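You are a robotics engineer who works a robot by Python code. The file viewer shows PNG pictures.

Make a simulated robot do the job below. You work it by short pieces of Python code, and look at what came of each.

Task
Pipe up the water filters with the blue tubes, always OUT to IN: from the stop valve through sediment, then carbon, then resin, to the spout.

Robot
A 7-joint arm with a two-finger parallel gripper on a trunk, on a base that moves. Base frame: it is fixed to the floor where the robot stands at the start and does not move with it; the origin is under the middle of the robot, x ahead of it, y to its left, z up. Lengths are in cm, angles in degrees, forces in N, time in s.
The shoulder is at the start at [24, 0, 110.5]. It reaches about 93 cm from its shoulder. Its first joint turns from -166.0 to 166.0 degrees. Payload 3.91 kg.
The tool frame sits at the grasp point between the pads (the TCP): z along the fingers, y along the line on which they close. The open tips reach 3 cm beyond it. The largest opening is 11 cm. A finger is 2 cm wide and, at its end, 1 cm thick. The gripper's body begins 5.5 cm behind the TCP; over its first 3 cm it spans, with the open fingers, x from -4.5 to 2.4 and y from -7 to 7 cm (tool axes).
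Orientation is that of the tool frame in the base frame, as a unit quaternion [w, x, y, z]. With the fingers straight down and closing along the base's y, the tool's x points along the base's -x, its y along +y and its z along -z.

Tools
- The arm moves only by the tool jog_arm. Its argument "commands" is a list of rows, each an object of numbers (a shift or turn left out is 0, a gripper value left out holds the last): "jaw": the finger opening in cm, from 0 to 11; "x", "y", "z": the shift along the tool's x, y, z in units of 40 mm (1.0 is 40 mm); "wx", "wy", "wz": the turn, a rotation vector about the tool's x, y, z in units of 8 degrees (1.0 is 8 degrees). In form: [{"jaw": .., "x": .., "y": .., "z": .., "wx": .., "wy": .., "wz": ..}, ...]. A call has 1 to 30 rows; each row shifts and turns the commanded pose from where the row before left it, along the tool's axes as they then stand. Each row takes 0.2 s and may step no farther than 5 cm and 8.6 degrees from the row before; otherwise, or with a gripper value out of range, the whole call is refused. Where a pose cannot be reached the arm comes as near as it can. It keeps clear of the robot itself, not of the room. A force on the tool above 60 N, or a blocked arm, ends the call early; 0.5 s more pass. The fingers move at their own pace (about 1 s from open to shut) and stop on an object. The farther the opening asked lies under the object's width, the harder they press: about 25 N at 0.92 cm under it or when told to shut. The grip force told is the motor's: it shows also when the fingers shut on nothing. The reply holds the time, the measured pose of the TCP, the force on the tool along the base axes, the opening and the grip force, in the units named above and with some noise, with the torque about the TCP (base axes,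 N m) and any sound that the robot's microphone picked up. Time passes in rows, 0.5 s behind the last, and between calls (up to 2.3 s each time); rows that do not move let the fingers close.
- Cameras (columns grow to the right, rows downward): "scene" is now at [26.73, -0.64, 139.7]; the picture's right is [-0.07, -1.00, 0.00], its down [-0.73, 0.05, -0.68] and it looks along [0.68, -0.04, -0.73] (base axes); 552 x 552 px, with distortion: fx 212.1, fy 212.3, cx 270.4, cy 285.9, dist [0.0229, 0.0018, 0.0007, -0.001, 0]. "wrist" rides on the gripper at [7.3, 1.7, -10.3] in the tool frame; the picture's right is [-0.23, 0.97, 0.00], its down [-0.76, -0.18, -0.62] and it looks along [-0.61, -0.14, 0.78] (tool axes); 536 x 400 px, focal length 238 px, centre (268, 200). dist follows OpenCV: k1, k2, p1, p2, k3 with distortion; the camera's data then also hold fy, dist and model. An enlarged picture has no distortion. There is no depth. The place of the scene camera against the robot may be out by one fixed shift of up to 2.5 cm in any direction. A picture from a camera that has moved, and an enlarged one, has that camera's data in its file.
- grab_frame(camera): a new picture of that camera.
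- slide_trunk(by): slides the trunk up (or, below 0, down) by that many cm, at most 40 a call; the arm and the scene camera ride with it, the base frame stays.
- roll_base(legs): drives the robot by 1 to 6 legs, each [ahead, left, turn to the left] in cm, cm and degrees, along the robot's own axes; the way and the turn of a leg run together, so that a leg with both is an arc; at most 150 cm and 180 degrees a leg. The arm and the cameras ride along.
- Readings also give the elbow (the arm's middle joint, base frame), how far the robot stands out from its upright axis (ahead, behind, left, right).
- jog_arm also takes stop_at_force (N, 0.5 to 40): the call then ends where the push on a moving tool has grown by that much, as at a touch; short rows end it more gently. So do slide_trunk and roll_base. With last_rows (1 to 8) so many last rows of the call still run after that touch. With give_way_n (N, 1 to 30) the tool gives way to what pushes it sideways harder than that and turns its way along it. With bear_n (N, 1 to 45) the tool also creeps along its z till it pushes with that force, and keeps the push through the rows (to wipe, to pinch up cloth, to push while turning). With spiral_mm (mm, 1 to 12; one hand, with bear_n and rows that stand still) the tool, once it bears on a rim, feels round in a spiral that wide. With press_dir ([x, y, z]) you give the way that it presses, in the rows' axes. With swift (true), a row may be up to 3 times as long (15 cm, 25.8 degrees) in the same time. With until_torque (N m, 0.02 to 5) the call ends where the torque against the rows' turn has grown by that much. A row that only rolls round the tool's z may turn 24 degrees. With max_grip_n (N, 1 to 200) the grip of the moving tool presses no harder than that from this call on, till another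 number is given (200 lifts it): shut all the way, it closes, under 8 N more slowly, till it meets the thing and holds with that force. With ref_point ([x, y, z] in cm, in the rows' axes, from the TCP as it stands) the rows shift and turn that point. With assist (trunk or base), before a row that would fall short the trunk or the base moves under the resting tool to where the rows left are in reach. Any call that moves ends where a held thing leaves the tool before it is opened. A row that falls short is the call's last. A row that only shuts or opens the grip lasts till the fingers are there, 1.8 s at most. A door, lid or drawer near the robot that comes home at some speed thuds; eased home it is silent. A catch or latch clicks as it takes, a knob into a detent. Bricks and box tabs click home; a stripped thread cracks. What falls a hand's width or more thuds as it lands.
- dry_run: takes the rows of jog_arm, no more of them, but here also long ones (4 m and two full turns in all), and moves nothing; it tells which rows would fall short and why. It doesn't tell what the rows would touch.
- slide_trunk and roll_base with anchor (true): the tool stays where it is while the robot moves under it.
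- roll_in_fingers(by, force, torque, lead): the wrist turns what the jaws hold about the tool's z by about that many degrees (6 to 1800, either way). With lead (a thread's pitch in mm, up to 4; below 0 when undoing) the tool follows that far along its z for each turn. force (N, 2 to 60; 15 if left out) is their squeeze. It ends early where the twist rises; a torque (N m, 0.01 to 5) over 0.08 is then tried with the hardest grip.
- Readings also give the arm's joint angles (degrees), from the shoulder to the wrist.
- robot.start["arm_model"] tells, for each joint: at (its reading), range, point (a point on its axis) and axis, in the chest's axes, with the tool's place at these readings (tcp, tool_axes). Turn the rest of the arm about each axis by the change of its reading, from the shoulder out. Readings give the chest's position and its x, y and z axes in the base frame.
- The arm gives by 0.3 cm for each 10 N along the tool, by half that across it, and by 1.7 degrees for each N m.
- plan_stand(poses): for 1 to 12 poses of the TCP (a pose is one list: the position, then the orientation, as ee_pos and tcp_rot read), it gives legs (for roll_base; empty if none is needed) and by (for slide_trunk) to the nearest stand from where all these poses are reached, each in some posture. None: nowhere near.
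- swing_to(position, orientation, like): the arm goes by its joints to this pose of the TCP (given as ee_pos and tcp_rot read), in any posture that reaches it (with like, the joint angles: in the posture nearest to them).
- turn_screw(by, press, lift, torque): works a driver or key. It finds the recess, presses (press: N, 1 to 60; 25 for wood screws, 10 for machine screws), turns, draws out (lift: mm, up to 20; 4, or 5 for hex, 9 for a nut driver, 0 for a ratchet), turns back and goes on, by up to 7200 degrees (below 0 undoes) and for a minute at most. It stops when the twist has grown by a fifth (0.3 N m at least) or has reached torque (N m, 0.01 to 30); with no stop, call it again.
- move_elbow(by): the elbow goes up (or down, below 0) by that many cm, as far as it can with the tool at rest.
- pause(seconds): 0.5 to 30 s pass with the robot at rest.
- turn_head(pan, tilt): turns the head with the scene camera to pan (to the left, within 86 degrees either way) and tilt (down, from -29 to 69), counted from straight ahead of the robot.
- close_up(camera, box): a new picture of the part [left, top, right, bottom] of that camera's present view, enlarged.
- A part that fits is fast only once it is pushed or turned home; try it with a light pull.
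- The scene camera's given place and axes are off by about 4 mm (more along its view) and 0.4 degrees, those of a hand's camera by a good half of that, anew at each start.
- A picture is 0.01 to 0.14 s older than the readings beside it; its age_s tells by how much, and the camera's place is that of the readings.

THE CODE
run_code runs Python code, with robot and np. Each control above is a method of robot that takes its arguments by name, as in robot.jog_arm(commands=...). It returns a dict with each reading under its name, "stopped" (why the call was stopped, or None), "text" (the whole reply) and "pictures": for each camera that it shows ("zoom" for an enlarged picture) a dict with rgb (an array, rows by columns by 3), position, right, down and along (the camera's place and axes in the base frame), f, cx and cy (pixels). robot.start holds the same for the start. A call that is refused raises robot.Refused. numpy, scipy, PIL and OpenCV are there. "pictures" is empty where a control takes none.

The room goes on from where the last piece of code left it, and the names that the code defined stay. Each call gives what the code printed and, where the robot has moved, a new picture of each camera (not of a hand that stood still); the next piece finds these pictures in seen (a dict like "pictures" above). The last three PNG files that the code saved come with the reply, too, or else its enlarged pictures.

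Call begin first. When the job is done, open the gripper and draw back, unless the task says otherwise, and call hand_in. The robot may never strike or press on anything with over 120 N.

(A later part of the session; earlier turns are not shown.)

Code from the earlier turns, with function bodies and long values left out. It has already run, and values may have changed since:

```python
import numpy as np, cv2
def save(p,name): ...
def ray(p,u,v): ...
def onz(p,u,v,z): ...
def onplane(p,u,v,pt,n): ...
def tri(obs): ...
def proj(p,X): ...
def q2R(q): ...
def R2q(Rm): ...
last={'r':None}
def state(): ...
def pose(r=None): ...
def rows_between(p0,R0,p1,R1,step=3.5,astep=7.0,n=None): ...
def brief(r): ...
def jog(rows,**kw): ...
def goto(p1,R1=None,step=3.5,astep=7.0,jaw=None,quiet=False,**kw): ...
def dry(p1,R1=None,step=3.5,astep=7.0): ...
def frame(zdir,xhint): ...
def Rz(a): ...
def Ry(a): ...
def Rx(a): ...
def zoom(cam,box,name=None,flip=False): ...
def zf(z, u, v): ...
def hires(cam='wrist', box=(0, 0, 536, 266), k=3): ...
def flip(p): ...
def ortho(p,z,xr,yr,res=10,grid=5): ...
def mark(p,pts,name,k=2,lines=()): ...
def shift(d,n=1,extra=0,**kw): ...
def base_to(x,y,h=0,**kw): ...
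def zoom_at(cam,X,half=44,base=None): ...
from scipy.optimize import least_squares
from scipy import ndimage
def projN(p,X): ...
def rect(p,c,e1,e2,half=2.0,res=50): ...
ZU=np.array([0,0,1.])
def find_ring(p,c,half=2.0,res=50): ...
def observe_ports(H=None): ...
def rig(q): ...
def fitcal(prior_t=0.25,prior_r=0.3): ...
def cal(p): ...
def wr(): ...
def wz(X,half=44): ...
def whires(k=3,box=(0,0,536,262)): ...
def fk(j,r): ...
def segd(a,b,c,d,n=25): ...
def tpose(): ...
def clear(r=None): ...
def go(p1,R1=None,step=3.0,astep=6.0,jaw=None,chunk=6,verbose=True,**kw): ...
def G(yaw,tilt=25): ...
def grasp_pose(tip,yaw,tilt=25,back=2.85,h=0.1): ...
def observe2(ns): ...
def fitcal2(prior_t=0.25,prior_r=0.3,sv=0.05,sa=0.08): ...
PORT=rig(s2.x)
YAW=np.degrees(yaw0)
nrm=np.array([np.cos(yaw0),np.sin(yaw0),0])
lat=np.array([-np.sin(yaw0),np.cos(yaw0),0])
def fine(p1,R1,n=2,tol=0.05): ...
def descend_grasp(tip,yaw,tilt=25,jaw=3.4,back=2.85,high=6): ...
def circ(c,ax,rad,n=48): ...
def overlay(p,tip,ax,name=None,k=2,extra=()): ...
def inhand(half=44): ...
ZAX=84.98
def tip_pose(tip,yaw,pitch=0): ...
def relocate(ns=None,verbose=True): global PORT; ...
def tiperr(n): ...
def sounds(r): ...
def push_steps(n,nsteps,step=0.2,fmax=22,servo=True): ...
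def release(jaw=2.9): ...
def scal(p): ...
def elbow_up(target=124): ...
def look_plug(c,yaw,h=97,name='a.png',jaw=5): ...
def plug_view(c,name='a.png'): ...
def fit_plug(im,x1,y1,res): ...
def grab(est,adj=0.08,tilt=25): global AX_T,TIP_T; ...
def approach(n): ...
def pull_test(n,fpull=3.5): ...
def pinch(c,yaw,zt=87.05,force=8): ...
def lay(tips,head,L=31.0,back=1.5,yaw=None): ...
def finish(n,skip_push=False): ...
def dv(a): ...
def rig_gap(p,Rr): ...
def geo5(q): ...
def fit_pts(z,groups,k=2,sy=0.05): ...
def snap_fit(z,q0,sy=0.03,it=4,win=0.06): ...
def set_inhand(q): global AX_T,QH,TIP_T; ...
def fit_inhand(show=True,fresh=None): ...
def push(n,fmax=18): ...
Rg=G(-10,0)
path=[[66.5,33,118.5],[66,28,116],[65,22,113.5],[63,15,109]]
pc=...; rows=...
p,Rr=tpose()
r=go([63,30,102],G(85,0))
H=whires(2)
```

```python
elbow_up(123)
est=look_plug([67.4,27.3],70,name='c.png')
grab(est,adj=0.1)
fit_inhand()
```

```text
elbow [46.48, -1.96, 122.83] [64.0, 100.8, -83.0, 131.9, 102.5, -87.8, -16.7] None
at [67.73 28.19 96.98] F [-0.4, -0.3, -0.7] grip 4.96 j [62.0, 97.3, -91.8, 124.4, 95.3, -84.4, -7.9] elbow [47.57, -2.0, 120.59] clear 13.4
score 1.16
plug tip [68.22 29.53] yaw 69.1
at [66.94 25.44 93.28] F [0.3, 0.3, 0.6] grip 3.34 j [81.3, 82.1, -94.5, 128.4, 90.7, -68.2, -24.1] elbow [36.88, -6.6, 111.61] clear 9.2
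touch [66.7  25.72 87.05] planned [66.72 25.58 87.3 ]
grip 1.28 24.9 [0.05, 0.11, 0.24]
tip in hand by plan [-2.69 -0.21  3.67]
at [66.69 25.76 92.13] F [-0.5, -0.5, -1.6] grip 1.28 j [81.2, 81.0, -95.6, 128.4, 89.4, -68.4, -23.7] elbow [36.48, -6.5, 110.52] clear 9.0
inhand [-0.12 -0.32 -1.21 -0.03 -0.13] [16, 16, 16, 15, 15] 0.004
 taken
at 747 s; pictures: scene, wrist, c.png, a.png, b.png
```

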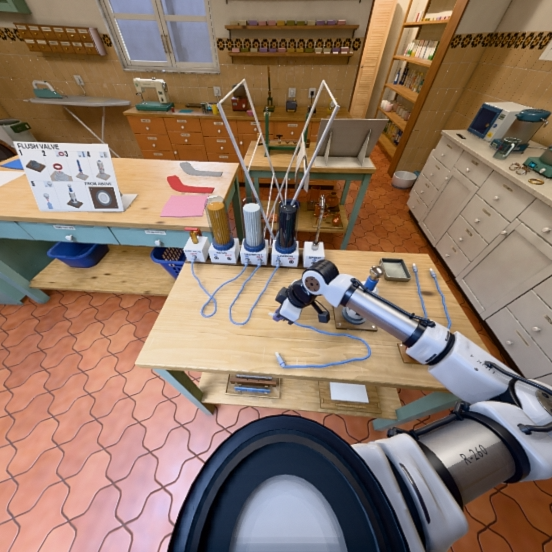

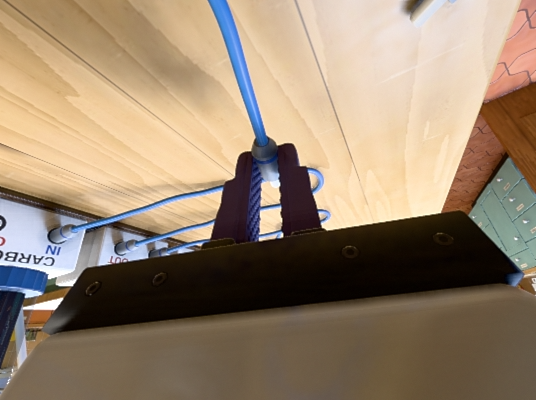

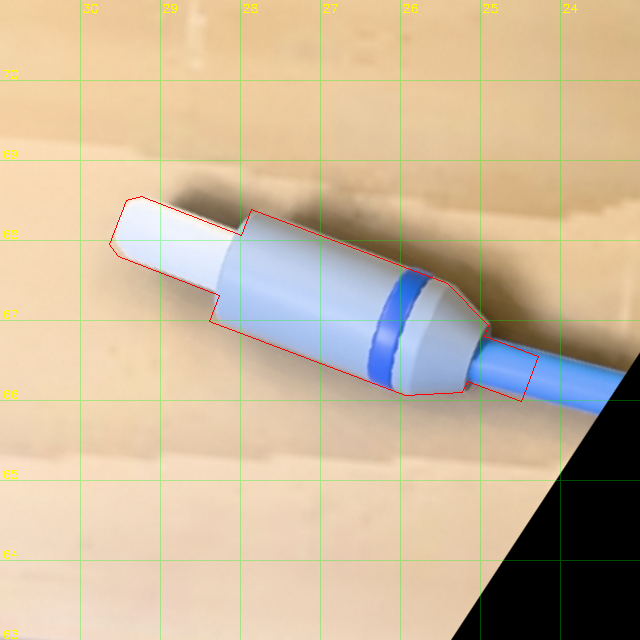

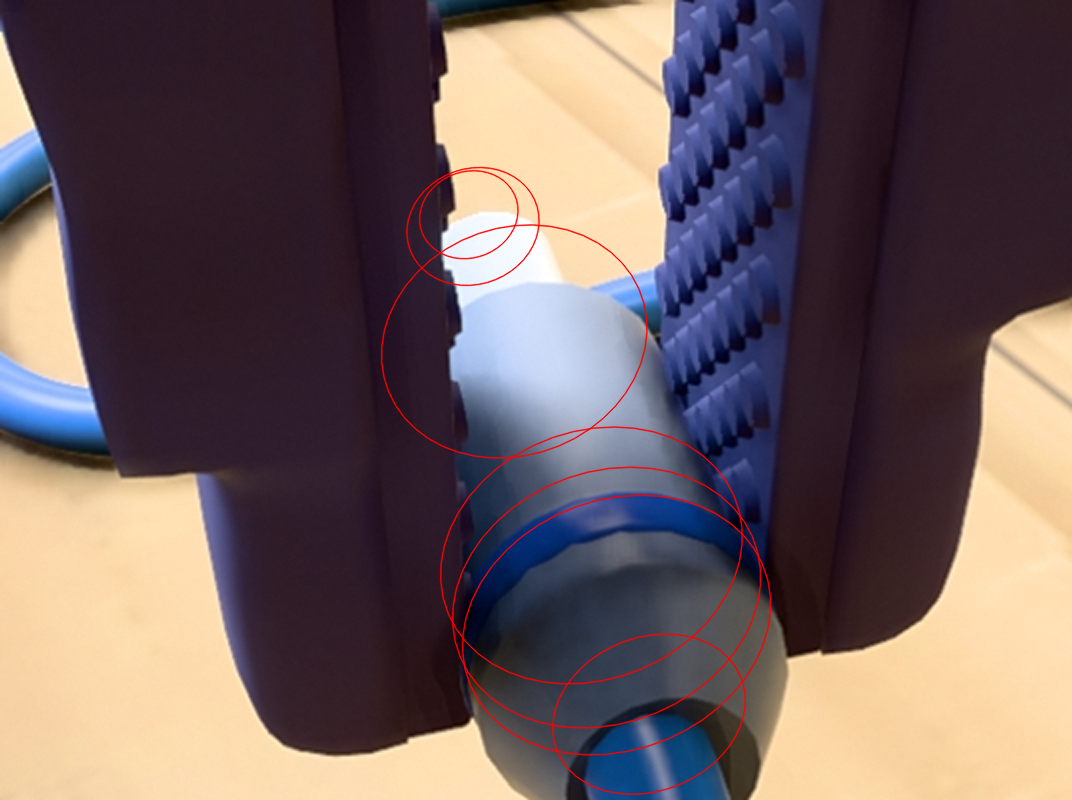

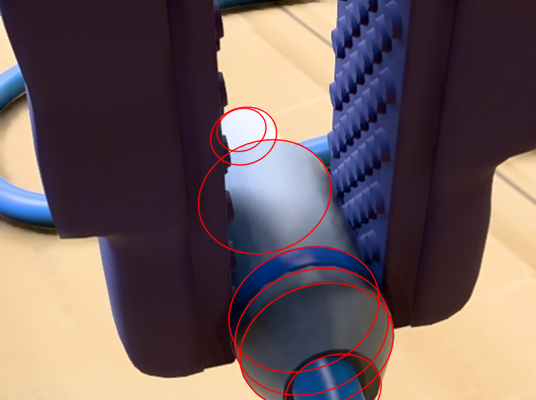

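```python
elbow_up(124)
r=go(*tip_pose([73,33,95],50),step=1.5,astep=4)
elbow_up(124)
r=go(*tip_pose([83,28,95],15),step=1.5,astep=4)
save(zoom('scene',[170,220,400,400]),'c.png')
approach('C_OUT')
```

```text
elbow [39.12, -5.44, 123.77] [76.8, 103.3, -107.0, 128.4, 102.1, -45.7, -26.5] None
at [70.61 30.18 97.46] F [0.0, 0.1, 0.1] grip 1.28 j [69.2, 108.9, -100.4, 128.6, 95.7, -46.3, 7.8] elbow [43.2, -2.45, 127.69] clear 14.8
elbow [43.2, -2.45, 127.69] [69.2, 108.9, -100.4, 128.6, 95.7, -46.3, 7.8] None
at [79.41 27.05 97.51] F [0.3, -0.7, -0.8] grip 1.28 j [60.6, 107.9, -102.1, 117.1, 82.9, -53.5, 46.1] elbow [47.4, -0.11, 127.04] clear 13.6
at [86.14 21.02 91.7 ] F [-0.3, -0.3, 0.0] grip 1.28 j [54.9, 101.7, -109.4, 102.4, 75.4, -54.5, 60.0] elbow [51.11, 1.04, 122.9] clear 7.5
rings ['SP_IN'] shift [-0.01  0.09 -0.04] res 0.001112857964612246
inhand [-0.1  -0.34 -1.23 -0.04  0.19] [16, 16, 16, 16, 16] 0.003
rings ['SP_IN'] shift [-0.1  -0.   -0.07] res 0.0036853139257271295
err [-0.54 -0.02 -0.05] [-0.27  0.03]
at 760 s; pictures: scene, wrist, c.png, a.png
```

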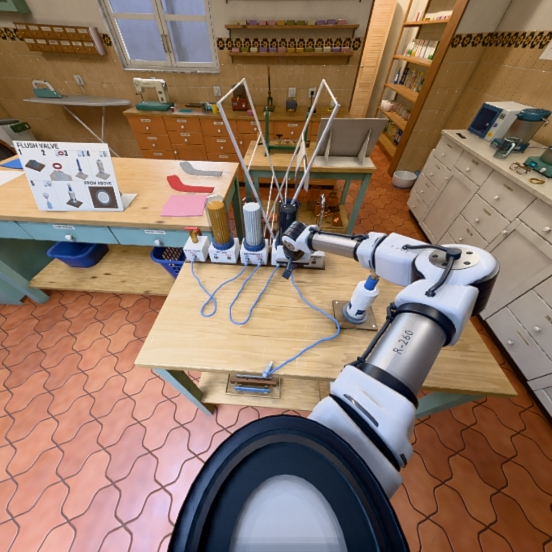

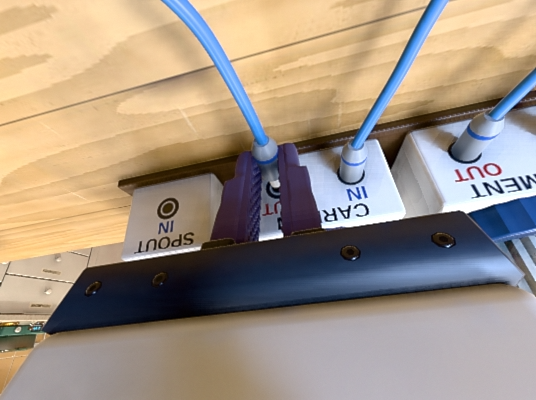

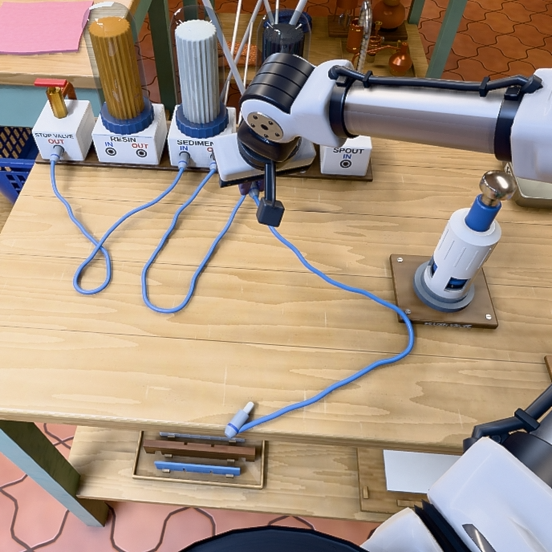

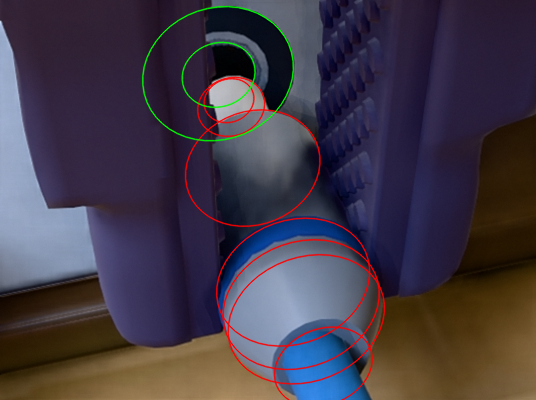

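```python
finish('C_OUT')
```

```text
-0.27:0,0,-0 | -0.15:-0,-0,-0 | 0.11:-0,-0,0 | 0.20:-0,-0,-0 | 0.52:-0,1,-1 | 0.44:-2,2,0 | 0.70:-3,0,1 | 0.87:-3,0,1 | 1.03:-3,1,0 | 1.06:-5,1,0 | 1.02:-7,1,0 | 1.17:-10,1,0 | 1.14:-11,0,0 | 1.47:-9,1,-0 | 1.49:-9,-0,0['heard: snap'] | 1.68:-10,-1,0 | 1.63:-16,1,1 | 1.56:-19,1,1
final [1.56 0.16 0.01] snap True
pull 1.56:-16.2 | 1.60:-10.7 | 1.59:-3.1 | 1.60:-3.1 | 1.62:-0.7 | 1.61:4.1  rest [0.19, 0.5, -1.64] ok True
open 2.9 [0.08, -0.03, -0.68]
None
at [ 81.88  20.76 102.31] F [0.3, 0.0, -0.4] grip 2.9 j [63.7, 109.3, -97.0, 111.5, 85.3, -62.3, 57.0] elbow [46.18, -0.99, 128.46] clear 9.2
at 787 s; pictures: scene, wrist, a.png
```

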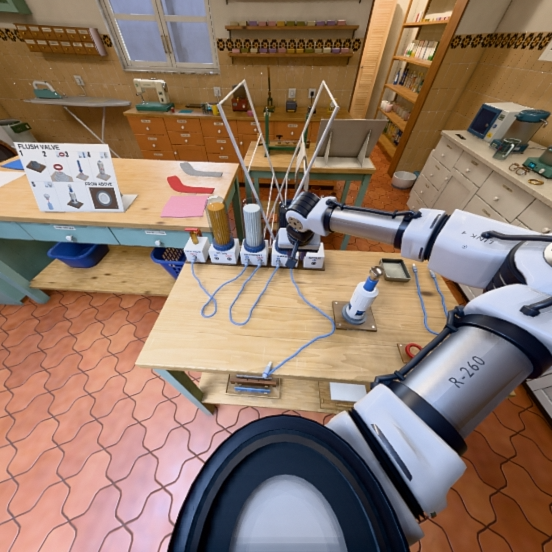

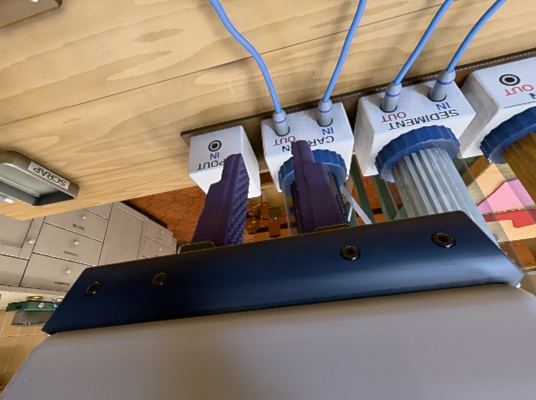

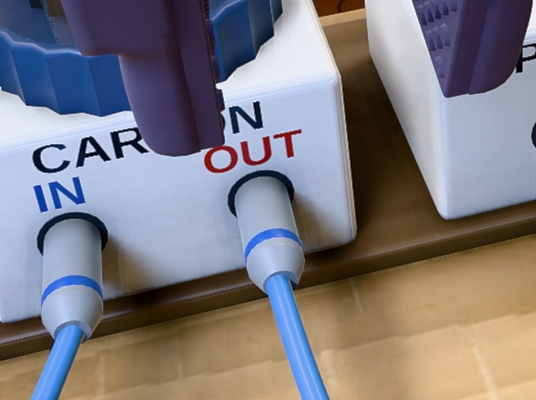

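```python
r=go([70,24,112],G(-5,5),jaw=5)
base_to(4,52,0); r=state()
r=go([60,32,106],G(-25,0))
est=look_plug([53.7,29.5],-35,h=98)
```

```text
at [ 70.04  24.15 112.17] F [0.3, -0.9, 0.1] grip 5.01 j [67.8, 108.5, -75.4, 116.9, 108.7, -91.5, 56.9] elbow [43.68, -1.72, 128.85] clear 14.6
base [3.96, 51.9, -0.3] None
at [ 59.83  31.84 106.12] F [0.7, 0.3, -1.2] grip 5.01 j [96.8, 100.9, -78.9, 126.0, 105.5, -92.2, 55.3] elbow [27.09, 16.66, 124.14] clear 21.4
at [54.38 28.88 97.96] F [0.0, -0.8, 0.5] grip 5.01 j [107.6, 95.7, -88.8, 133.3, 94.8, -86.9, 60.3] elbow [20.51, 16.96, 120.33] clear 22.0
score 0.45
plug tip [53.36 32.54] yaw 58.0
at 795 s; pictures: scene, wrist, a.png
```

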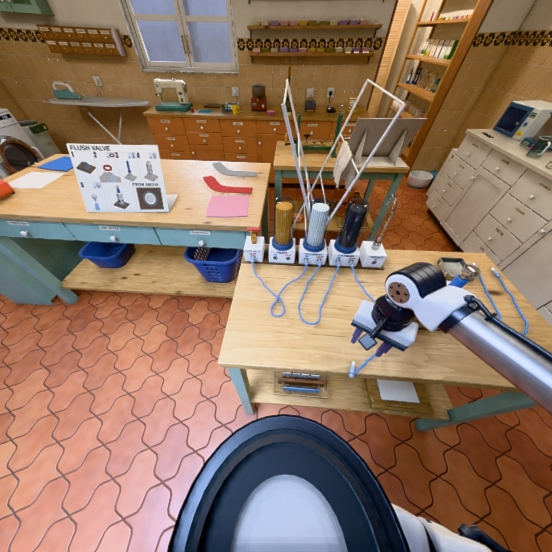

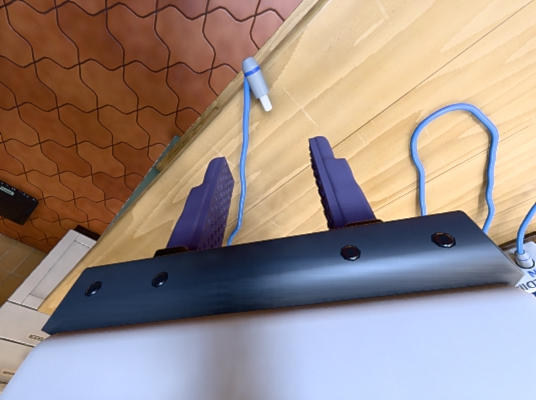

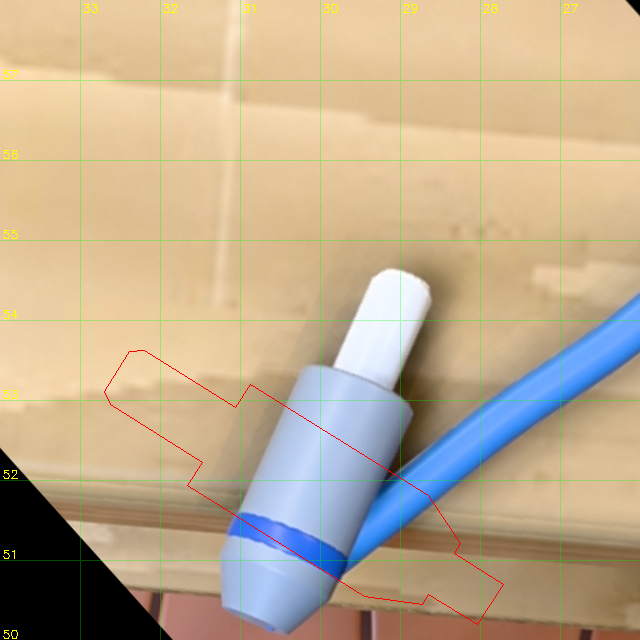

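```python
H=whires(2); save(ortho(H,84.5,(46,72),(6,36),22,2),'a.png')
```

```text
at 795 s; pictures: a.png
```

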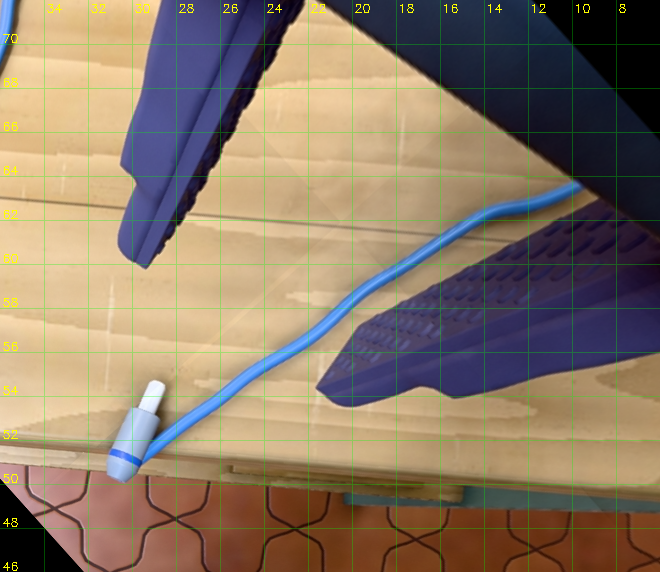

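```python
pinch([55.4,24],-58,zt=87.15)
p,Rr=tpose(); r=go(p+[0.5,0,9],Rr,step=1.2)
r=go([62.5,33,96],G(-82,0),step=1.2,astep=4)
r=robot.pause(seconds=1.5); last['r']=r
save(zoom('scene',[280,260,440,420]),'a.png')
r=go([62.5,33,93.5],G(-82,0),step=0.8,verbose=False)
r=go([63,30,91],G(-82,0),step=0.6,verbose=False)
r=go([63.3,27.5,87.6],G(-82,0),step=0.6)
save(zoom('scene',[280,260,440,420]),'b.png')
```

```text
at [55.49 23.91 89.88] F [0.4, -0.3, 1.5] grip 2.57 j [107.3, 89.2, -100.4, 124.3, 83.3, -82.0, 75.3] elbow [20.38, 16.63, 115.82] clear 18.9
None [55.5  24.   87.17]
grip 0.59 9.0
at [55.84 24.04 96.02] F [0.6, 0.0, 0.1] grip 0.59 j [107.3, 92.8, -92.0, 125.3, 90.9, -86.9, 75.5] elbow [20.92, 16.73, 118.38] clear 19.3
at [62.48 32.92 96.03] F [-0.4, 1.1, -0.1] grip 0.59 j [91.1, 93.1, -92.4, 125.0, 91.1, -86.4, 115.2] elbow [30.73, 15.99, 118.87] clear 24.8
at [63.42 27.53 87.61] F [0.6, -0.1, 0.5] grip 0.59 j [92.6, 88.3, -101.2, 116.7, 83.4, -80.8, 106.7] elbow [29.62, 15.71, 114.52] clear 18.6
at 818 s; pictures: scene, wrist, a.png, b.png
```

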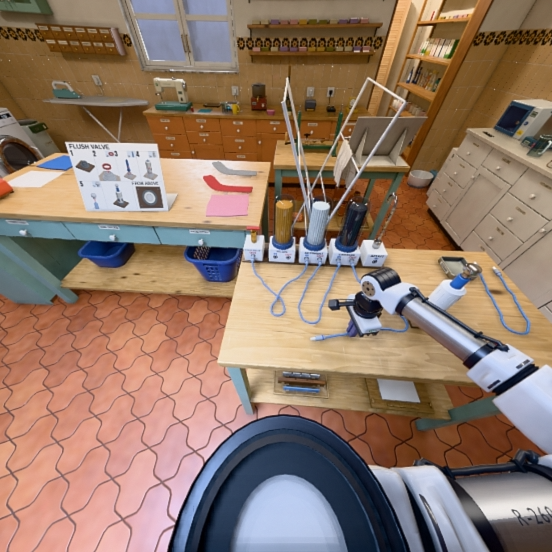

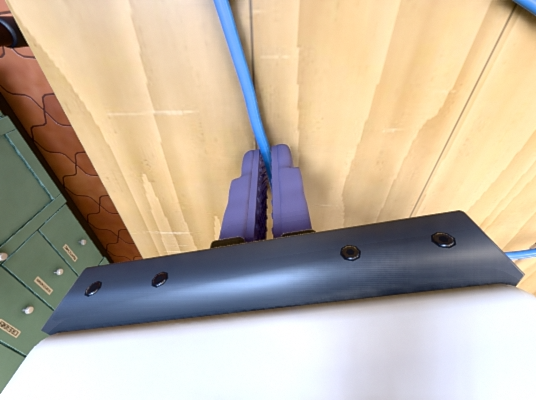

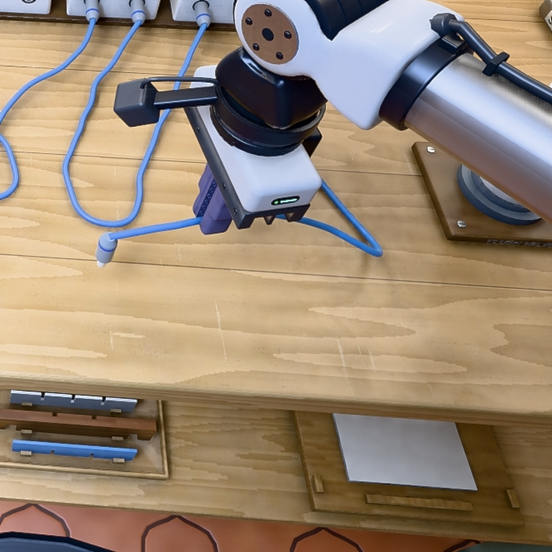

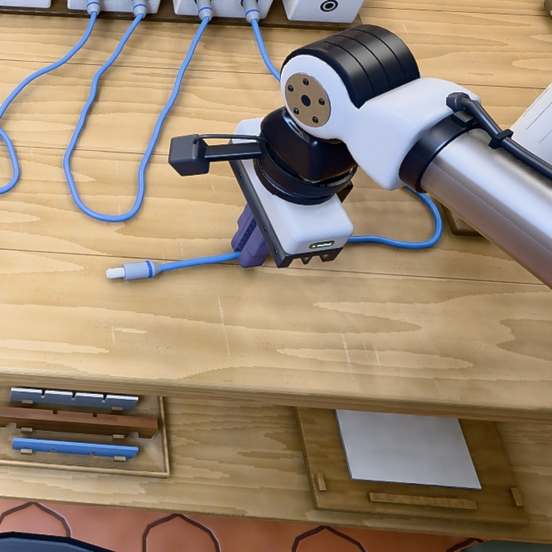

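```python
r=jog([dict(jaw=2.4),dict(),dict()],max_grip_n=200)
p,Rr=tpose(); r=go(p+[0,0,8],Rr,step=1.5)
r=go([63,34,102],G(10,0),jaw=5)
elbow_up(124)
est=look_plug([62,38.5],96)
```

```text
at [63.39 27.65 95.67] F [-0.3, -0.1, -0.8] grip 2.35 j [93.4, 93.0, -92.8, 118.3, 91.3, -86.1, 106.6] elbow [29.09, 15.92, 118.42] clear 19.4
at [ 63.05  33.88 102.  ] F [0.0, 0.7, 0.1] grip 4.94 j [89.7, 94.6, -83.2, 124.6, 97.5, -92.9, 24.6] elbow [31.54, 15.95, 120.31] clear 20.0
elbow [31.01, 16.84, 123.89] [90.4, 101.4, -86.4, 124.6, 101.3, -86.5, 23.7] None
at [62.   39.44 97.03] F [-0.2, 0.1, 0.5] grip 4.94 j [85.7, 94.8, -89.8, 131.0, 93.8, -87.0, -51.1] elbow [33.98, 16.56, 119.17] clear 25.3
score 1.05
plug tip [61.53 40.53] yaw 96.3
at 830 s; pictures: scene, wrist, a.png
```

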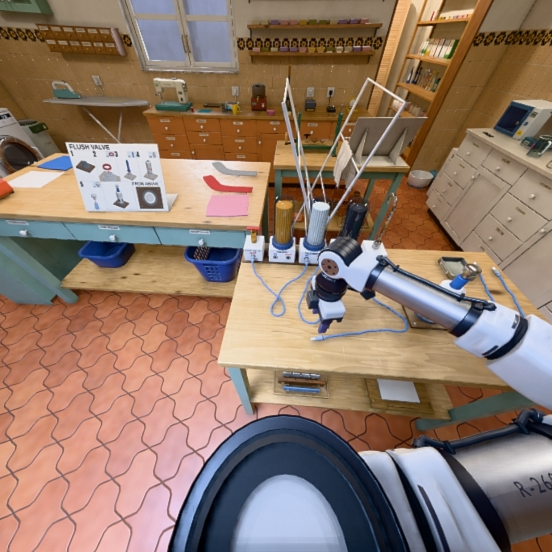

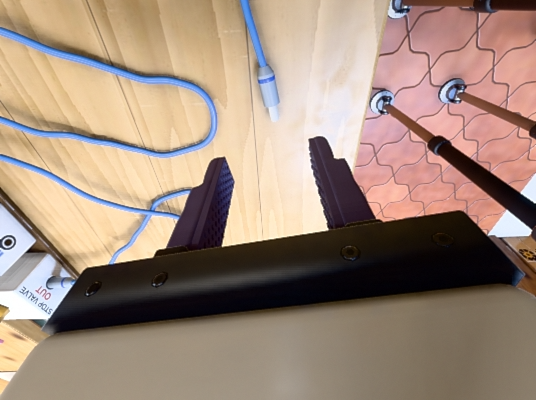

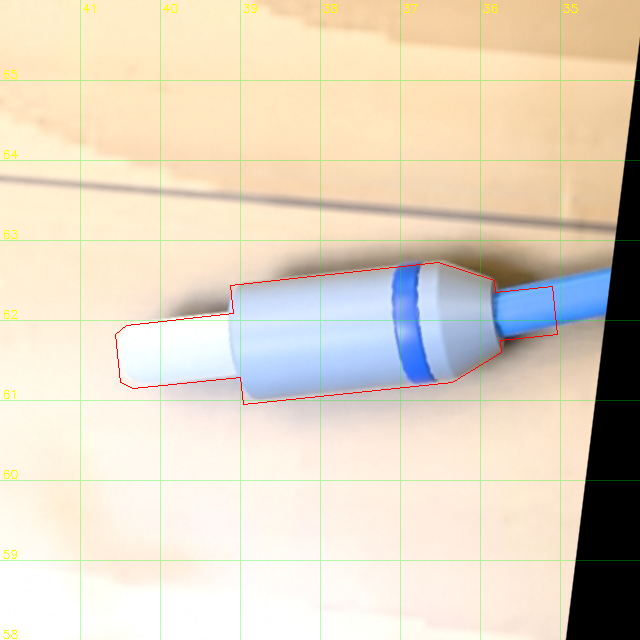

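```python
grab(est,adj=0.28)
fit_inhand()
elbow_up(124)
r=go(*tip_pose([68,42,102],70),step=1.5,astep=4)
r=go(*tip_pose([80,47,102],25),step=1.5,astep=4)
r=go(*tip_pose([88,50,96],0),step=1.5,astep=4)
save(zoom('scene',[220,230,440,400]),'c.png')
```

```text
at [61.79 36.02 93.44] F [-0.1, 0.0, 0.5] grip 3.36 j [94.9, 82.0, -91.5, 118.5, 106.7, -84.9, -73.3] elbow [28.3, 16.09, 110.78] clear 16.5
touch [61.83 36.11 87.14] planned [62.01 36.16 87.3 ]
grip 1.3 24.8 [-0.04, 0.11, 0.19]
tip in hand by plan [-2.84 -0.19  3.71]
at [61.95 36.23 92.2 ] F [-0.8, -0.3, 0.9] grip 1.3 j [94.6, 80.0, -92.6, 118.3, 104.0, -85.2, -73.6] elbow [28.25, 16.57, 110.09] clear 16.7
inhand [ 0.33 -0.19 -1.26 -0.03  0.5 ] [14, 15, 16, 16, 14] 0.004
 taken
elbow [31.18, 16.74, 123.98] [90.3, 104.1, -107.9, 118.2, 121.6, -62.4, -83.5] None
at [ 66.69  37.89 104.55] F [0.2, -0.6, -0.3] grip 1.3 j [92.2, 108.1, -89.5, 119.2, 124.5, -65.2, -49.5] elbow [30.07, 17.36, 127.45] clear 21.8
at [ 76.13  45.14 104.32] F [-0.2, 0.0, -0.7] grip 1.3 j [75.4, 108.4, -90.0, 119.8, 97.5, -58.1, 20.7] elbow [39.95, 19.91, 127.54] clear 30.5
at [83.76 49.92 98.18] F [0.5, 0.2, 0.6] grip 1.3 j [55.4, 107.4, -101.7, 109.5, 81.7, -59.4, 58.9] elbow [50.41, 25.34, 126.12] clear 28.2
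at 852 s; pictures: scene, wrist, a.png, b.png, c.png
```

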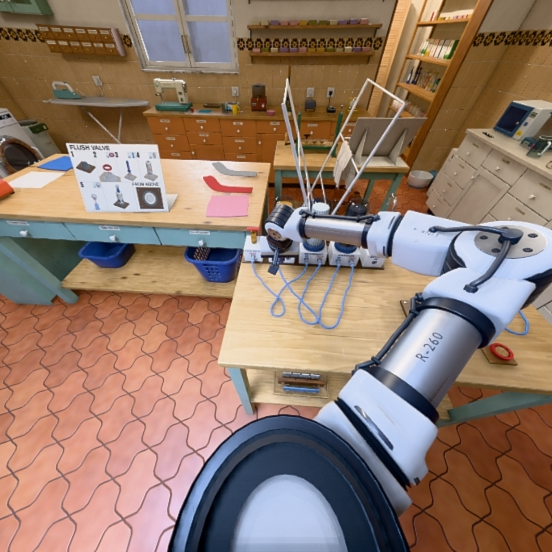

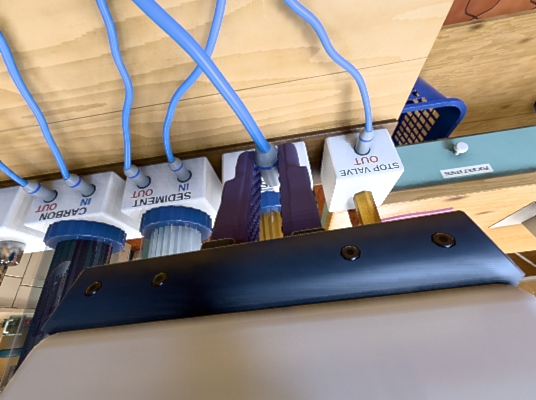

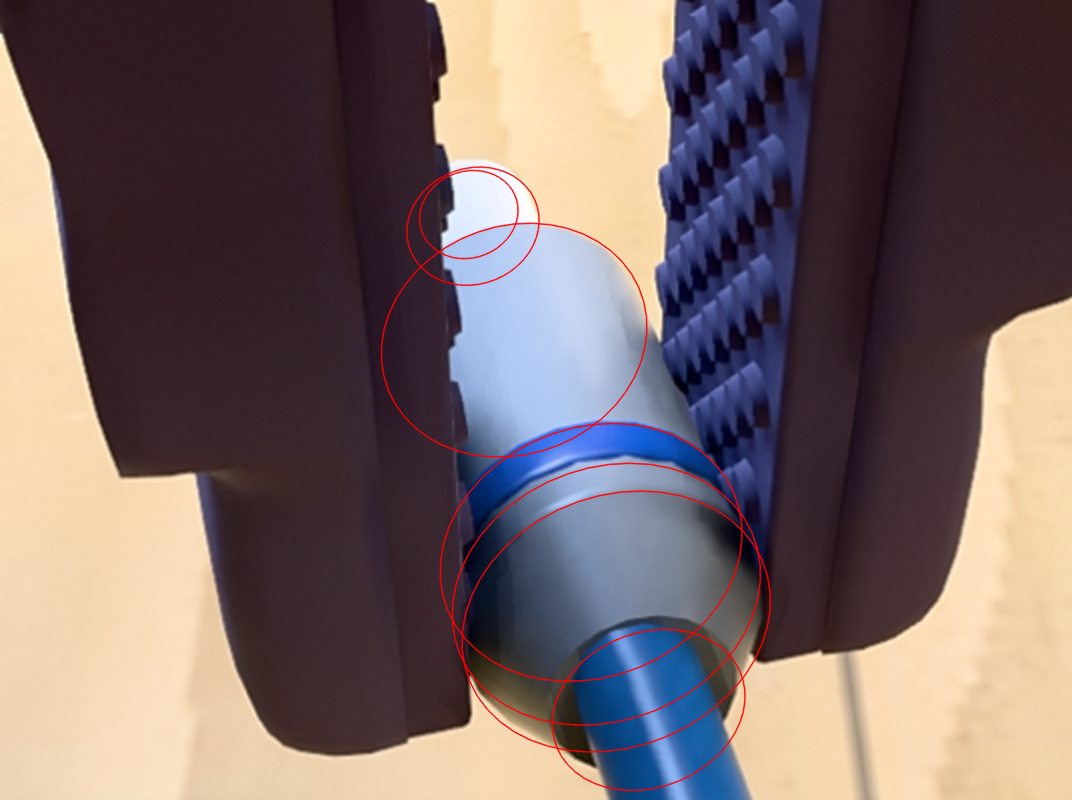

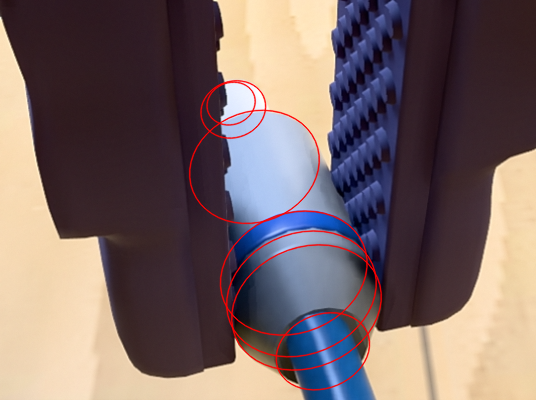

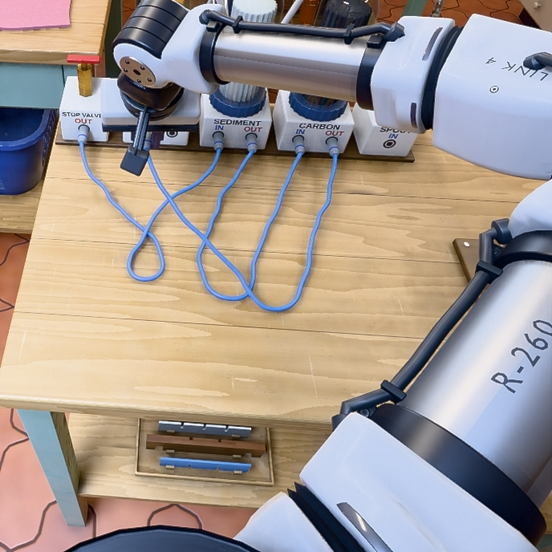

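```python
def partial_ring(n):
    global PORT
    z=wz(PORT[n],44); res_=50; im=rect(z,PORT[n],-lat,-ZU,2.0,res_); g=ndimage.gaussian_filter(im.astype(float).max(2),1); c=100; pts=[]
    rs=np.arange(0.70,1.25,0.005)*res_
    for a in np.radians(np.arange(-95,5,4)):
        v=ndimage.map_coordinates(g,[c+rs*np.sin(a),c+rs*np.cos(a)],order=1); d=v[6:]-v[:-6]; i=np.argmax(d)
        if d[i]>12 and 0<i<len(d)-1: pts.append((rs[i+3]*np.cos(a)/res_,rs[i+3]*np.sin(a)/res_))
    pts=np.array(pts); s_=least_squares(lambda q:(np.hypot(pts[:,0]-q[0],pts[:,1]-q[1])-0.935)/0.01,[0,0],loss='cauchy')
    good=(np.abs(s_.fun)<2).sum(); print('partial',s_.x,good,len(pts))
    if good>=14:
        d=-lat*s_.x[0]-ZU*s_.x[1]; PORT={k:v+d for k,v in PORT.items()}
def approach(n):
    r=go(*tip_pose(PORT[n]-nrm*3.5+[0,0,1.5],YAW),step=2,astep=4,stop_at_force=6)
    r=go(*tip_pose(PORT[n]-nrm*2.5,YAW),step=1,astep=4,stop_at_force=6,verbose=False)
    relocate(); fit_inhand(False)
    fine(*tip_pose(PORT[n]-nrm*0.8,YAW),n=1)
    for i in range(3):
        relocate(verbose=(i==0)); partial_ring(n); e,a=tiperr(n); print('err',e,a)
        if np.hypot(e[1],e[2])<0.06 or i==2: break
        r=shift(-0.8*(lat*e[1]+ZU*e[2]),1,2)
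    z,tip,ax=inhand(44); overlay(flip(z),tip,ax,'a.png',k=1,extra=[circ(PORT[n],nrm,0.93),circ(PORT[n],nrm,0.45)])
approach('R_IN')
```

```text
at [88.07 51.   91.48] F [-0.2, -0.3, -0.4] grip 1.3 j [46.8, 100.6, -108.0, 99.2, 75.5, -58.1, 63.7] elbow [54.87, 28.19, 121.4] clear 25.6
no rings
inhand [ 0.32 -0.19 -1.22 -0.02  0.48] [14, 15, 16, 16, 16] 0.004
no rings
partial [ 0.01 -0.04] 24 24
err [-0.85  0.05 -0.06] [0.1  0.28]
no rings
partial [-0.04 -0.05] 23 24
err [-0.68  0.03  0.  ] [0.15 0.28]
at 859 s; pictures: scene, wrist, a.png
```

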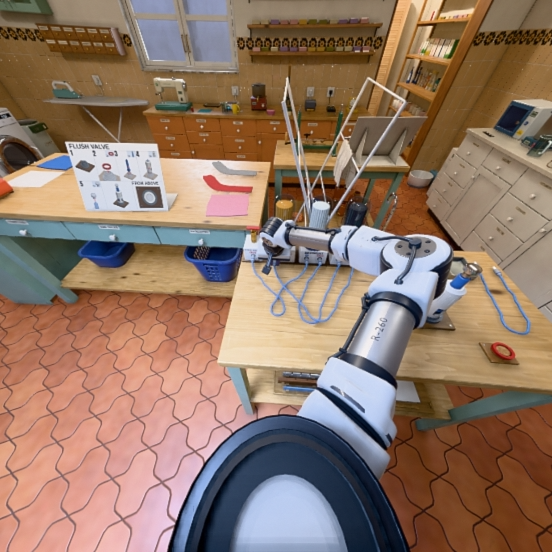

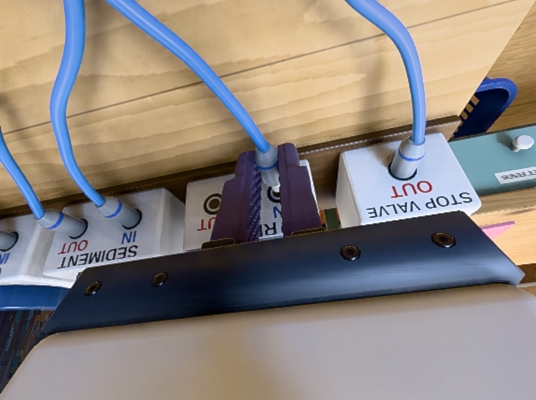

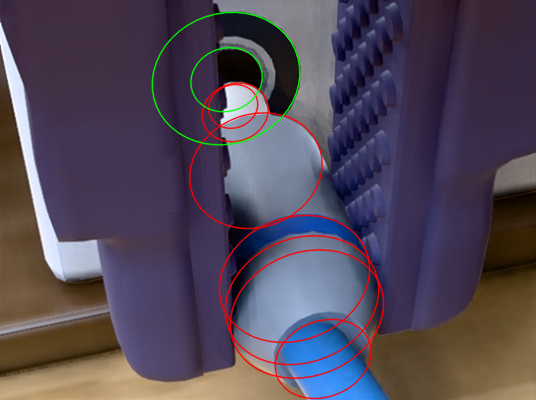

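```python
finish('R_IN')
```

```text
-0.60:-0,-0,-0 | -0.45:0,-0,-1 | -0.25:0,-0,0 | 0.14:-0,0,-0 | 0.22:0,0,0 | 0.35:-1,-1,0 | 0.37:-2,-3,0 | 0.42:-2,-1,0 | 0.78:-3,-2,-1 | 0.80:-3,-1,0 | 0.95:-3,-0,-0 | 0.96:-5,-1,0 | 0.91:-7,-1,1 | 1.13:-11,-2,1 | 1.37:-10,-2,1 | 1.51:-9,-0,0['heard: snap'] | 1.53:-10,-1,0 | 1.53:-13,-3,1 | 1.56:-19,-2,1
final [ 1.56  0.05 -0.08] snap True
pull 1.60:-13.6 | 1.61:-8.3 | 1.57:-2.7 | 1.45:-0.6 | 1.57:2.1 | 1.60:4.6  rest [-0.44, 2.47, -2.2] ok True
open 2.9 [-0.28, 0.79, -0.35]
None
at [ 83.76  51.04 102.27] F [0.7, 0.5, 0.4] grip 2.9 j [54.7, 107.6, -96.2, 109.1, 83.0, -66.0, 63.0] elbow [50.62, 26.02, 127.2] clear 28.6
at 887 s; pictures: scene, wrist, a.png
```

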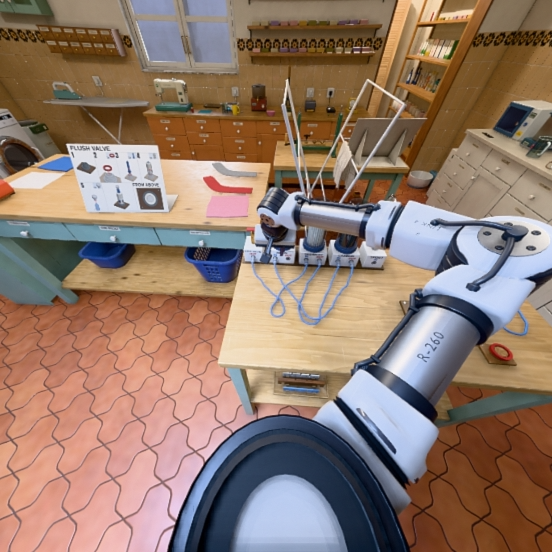

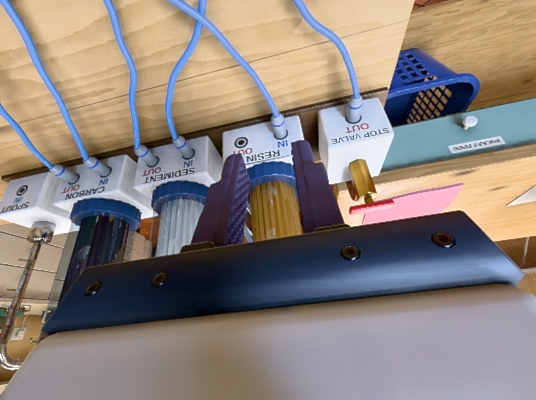

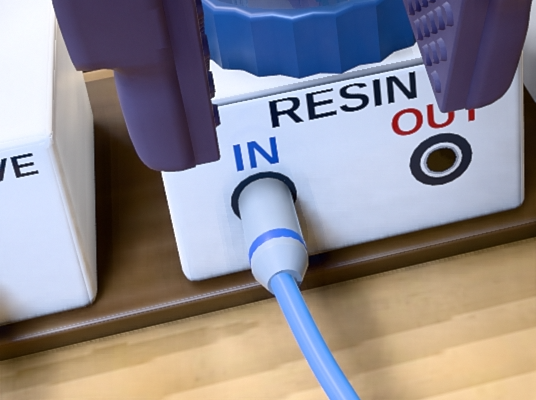

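```python
r=go([70,44,122],G(10,0),jaw=3)
r=go([66,42,124],G(20,0))
base_to(6,20); base_to(5,-4); r=state()
r=go([64,-24,112],G(55,0))
r=go([63.5,-24.7,99],G(76,0))
w=wz([64,-25,84.5],130); save(ortho(w,84.5,(58,72),(-33,-19),40,1),'a.png')
```

```text
at [ 70.01  44.21 121.99] F [0.1, -0.5, 0.1] grip 2.98 j [68.6, 112.7, -67.0, 103.9, 118.3, -104.9, 33.5] elbow [42.82, 23.06, 131.59] clear 34.0
at [ 66.14  41.94 124.06] F [0.6, -0.1, -0.5] grip 2.98 j [74.3, 111.1, -60.7, 107.3, 120.5, -109.3, 23.5] elbow [39.85, 21.16, 130.91] clear 34.8
base [6.33, 20.18, 0.2] None
base [4.48, -4.15, 0.1] None
at [ 63.93 -24.   112.04] F [0.0, 0.5, 1.0] grip 2.98 j [89.9, 102.0, -71.7, 117.1, 109.4, -100.4, -24.1] elbow [32.29, -39.01, 125.0] clear 19.8
at [ 63.82 -24.78  99.03] F [-0.4, -0.5, 0.6] grip 2.98 j [91.9, 89.9, -85.8, 123.0, 91.8, -93.2, -45.6] elbow [30.98, -40.16, 117.17] clear 18.2
at 900 s; pictures: scene, wrist, a.png
```

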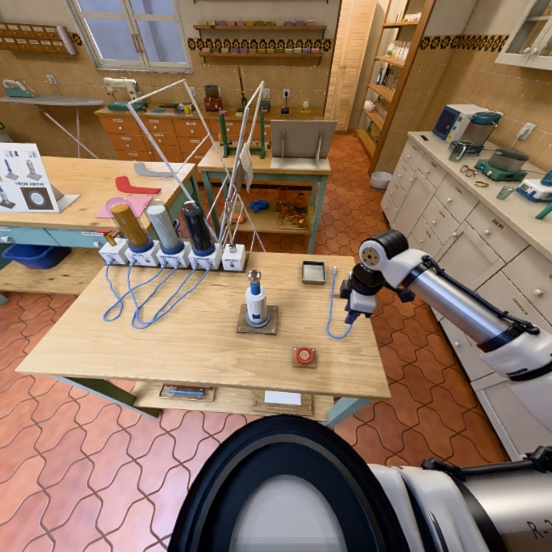

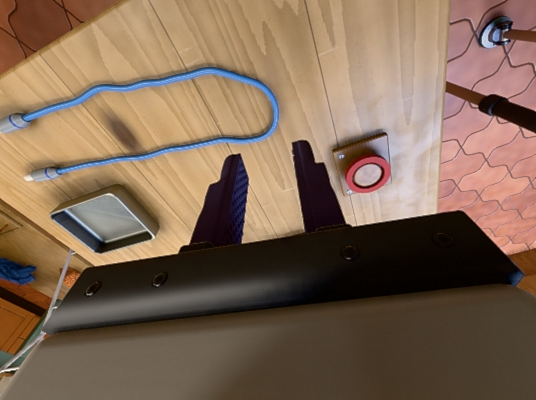

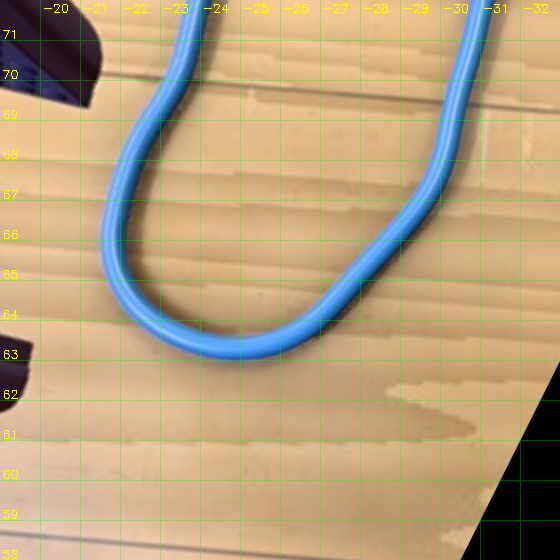

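```python
elbow_up(123)
pinch([63.45,-24.2],77,zt=87.1)
r=go([66,-25,100],G(77,0),step=1.5)
r=go([72,-26,112],G(77,0),step=1.5)
r=go([79,-27.5,124],G(77,0),step=1.5)
r=go([83,-22,125],G(88,0),step=1.2)
r=robot.pause(seconds=2); last['r']=r
```

```text
elbow [30.41, -39.37, 122.99] [92.2, 100.0, -90.6, 123.0, 97.8, -83.7, -46.3] None
at [ 63.35 -24.36  89.81] F [-0.7, 0.8, -0.1] grip 2.61 j [90.7, 92.8, -102.3, 122.9, 85.5, -78.2, -44.7] elbow [31.66, -40.03, 117.83] clear 17.3
None [ 63.53 -24.06  86.88]
grip 0.58 8.5
at [ 66.04 -25.04 100.17] F [0.2, 0.0, -0.6] grip 0.57 j [88.8, 99.5, -89.3, 118.4, 98.6, -86.1, -47.9] elbow [32.99, -39.56, 122.45] clear 18.0
at [ 71.98 -25.95 112.23] F [0.0, 0.1, -1.2] grip 0.55 j [80.2, 107.5, -80.2, 101.3, 109.2, -95.8, -53.6] elbow [37.76, -37.27, 127.9] clear 21.3
at [ 79.18 -27.72 124.09] F [-0.2, -0.1, -0.6] grip 0.55 j [65.5, 115.3, -78.6, 72.6, 111.8, -107.3, -64.1] elbow [45.41, -31.99, 132.64] clear 29.6
at [ 83.32 -21.86 125.21] F [-0.3, -0.1, -0.4] grip 0.55 j [55.3, 115.8, -79.4, 66.3, 110.7, -108.4, -71.5] elbow [50.24, -28.35, 132.83] clear 27.9
at 924 s; pictures: scene, wrist
```

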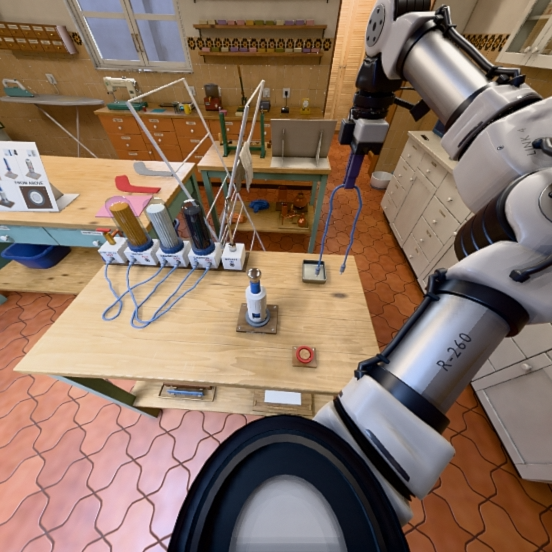

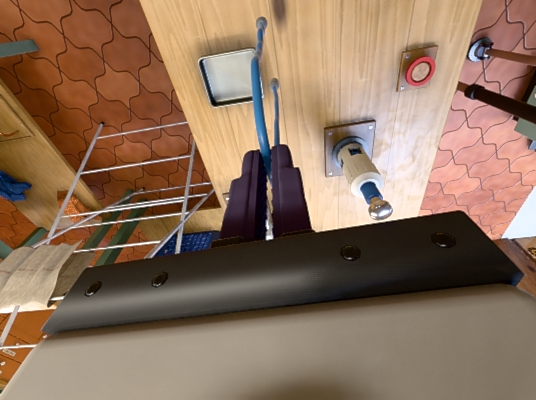

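```python
sS=scal(seen['scene']); sW=cal(seen['wrist']); p,_=tpose()
a=tri([(sW,262,22),(sS,343,268)]); b=tri([(sW,275,86),(sS,318,271)]); print(a[0]-p,a[1],b[0]-p,b[1])
base_to(5,16,0); r=state(); print(r['ee_pos'])
base_to(5,33,0); r=robot.pause(seconds=2); last['r']=r; print(r['ee_pos'])
z=scal(zoom('scene',[190,190,430,400])); save(z,'a.png')
```

```text
[ -0.32  -5.86 -29.55] [0.02, 0.02] [ -0.15   2.43 -30.94] [0.26, 0.26]
base [5.6, 16.08, -0.5] None
[83.86, -1.78, 125.23]
base [5.17, 32.33, -0.5] None
[83.31, 14.3, 125.06]
at 932 s; pictures: scene, wrist, a.png
```

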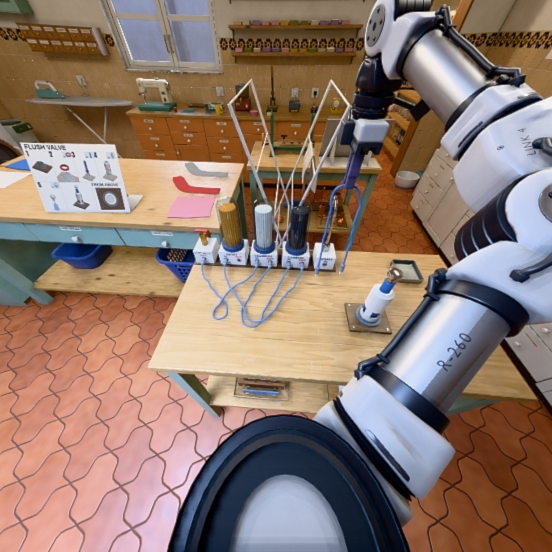

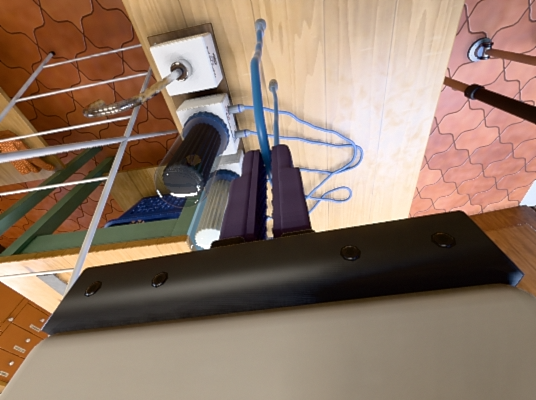

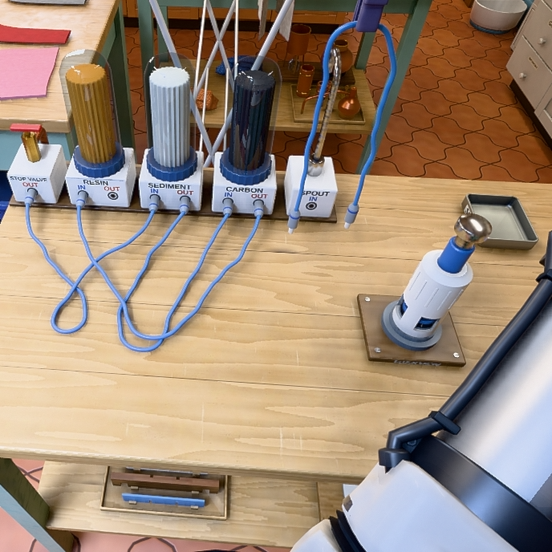

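```python
Rg=G(72,0)
r=go([88,14.3,121],Rg,step=1.0,astep=3); r=robot.pause(seconds=2); last['r']=r
p,Rr=tpose(); path=[[87.5,14.4,118.8],[82.5,16,116],[76.5,18.2,113.5],[69.5,20.8,109],[63,23,103]]
rows=[]; pc=p
for q in path: rows+=rows_between(pc,Rg,q,Rg,0.8); pc=np.array(q)
r=jog(rows); print(r['ee_pos'],clear())
for q in ([58.5,24.6,96],[56.5,25.3,87.7]): r=go(q,Rg,step=1.2,stop_at_force=6)
r=jog([dict(jaw=2.4),dict(),dict()],max_grip_n=200)
p,Rr=tpose(); r=go(p+[1,0,8],Rr,step=1.5)
r=go([66,22,110],G(30,0),jaw=9)
r=go([77,18,110],G(0,0))
H=whires(2); save(ortho(H,ZAX,(66,96),(0,32),20,2),'a.png')
```

```text
at [ 87.99  14.37 120.83] F [0.3, -0.2, -1.1] grip 0.55 j [47.6, 112.2, -84.4, 57.3, 106.4, -106.3, -59.4] elbow [53.75, 9.77, 130.65] clear 21.6
[63.15, 23.04, 103.02] {'upper': np.float64(29.3), 'fore': np.float64(19.3), 'wrist': np.float64(16.3), 'cam': np.float64(14.6), 'rail': np.float64(14.5)}
at [58.46 24.65 96.12] F [0.1, 0.1, -0.5] grip 0.58 j [84.8, 100.4, -93.4, 141.4, 94.0, -79.7, -16.1] elbow [35.82, -2.65, 123.4] clear 16.0
at [56.56 25.27 87.69] F [0.9, -0.4, 0.4] grip 0.58 j [82.9, 95.0, -109.1, 142.8, 77.7, -74.4, -11.4] elbow [36.38, -2.83, 118.79] clear 17.1
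at [57.66 25.22 95.76] F [-0.5, 0.0, 0.3] grip 2.38 j [84.7, 101.0, -94.3, 143.1, 93.2, -78.6, -14.4] elbow [35.64, -2.66, 123.04] clear 16.7
at [ 66.08  22.09 110.13] F [0.3, -0.3, 0.0] grip 8.96 j [80.5, 108.9, -77.1, 122.5, 112.5, -90.4, 13.9] elbow [37.99, -0.72, 129.3] clear 12.7
at [ 76.92  17.92 110.07] F [0.2, 0.0, 0.2] grip 8.96 j [68.5, 107.7, -84.1, 99.3, 108.4, -92.7, 31.8] elbow [44.8, 1.56, 127.63] clear 10.3
at 962 s; pictures: scene, wrist, a.png
```

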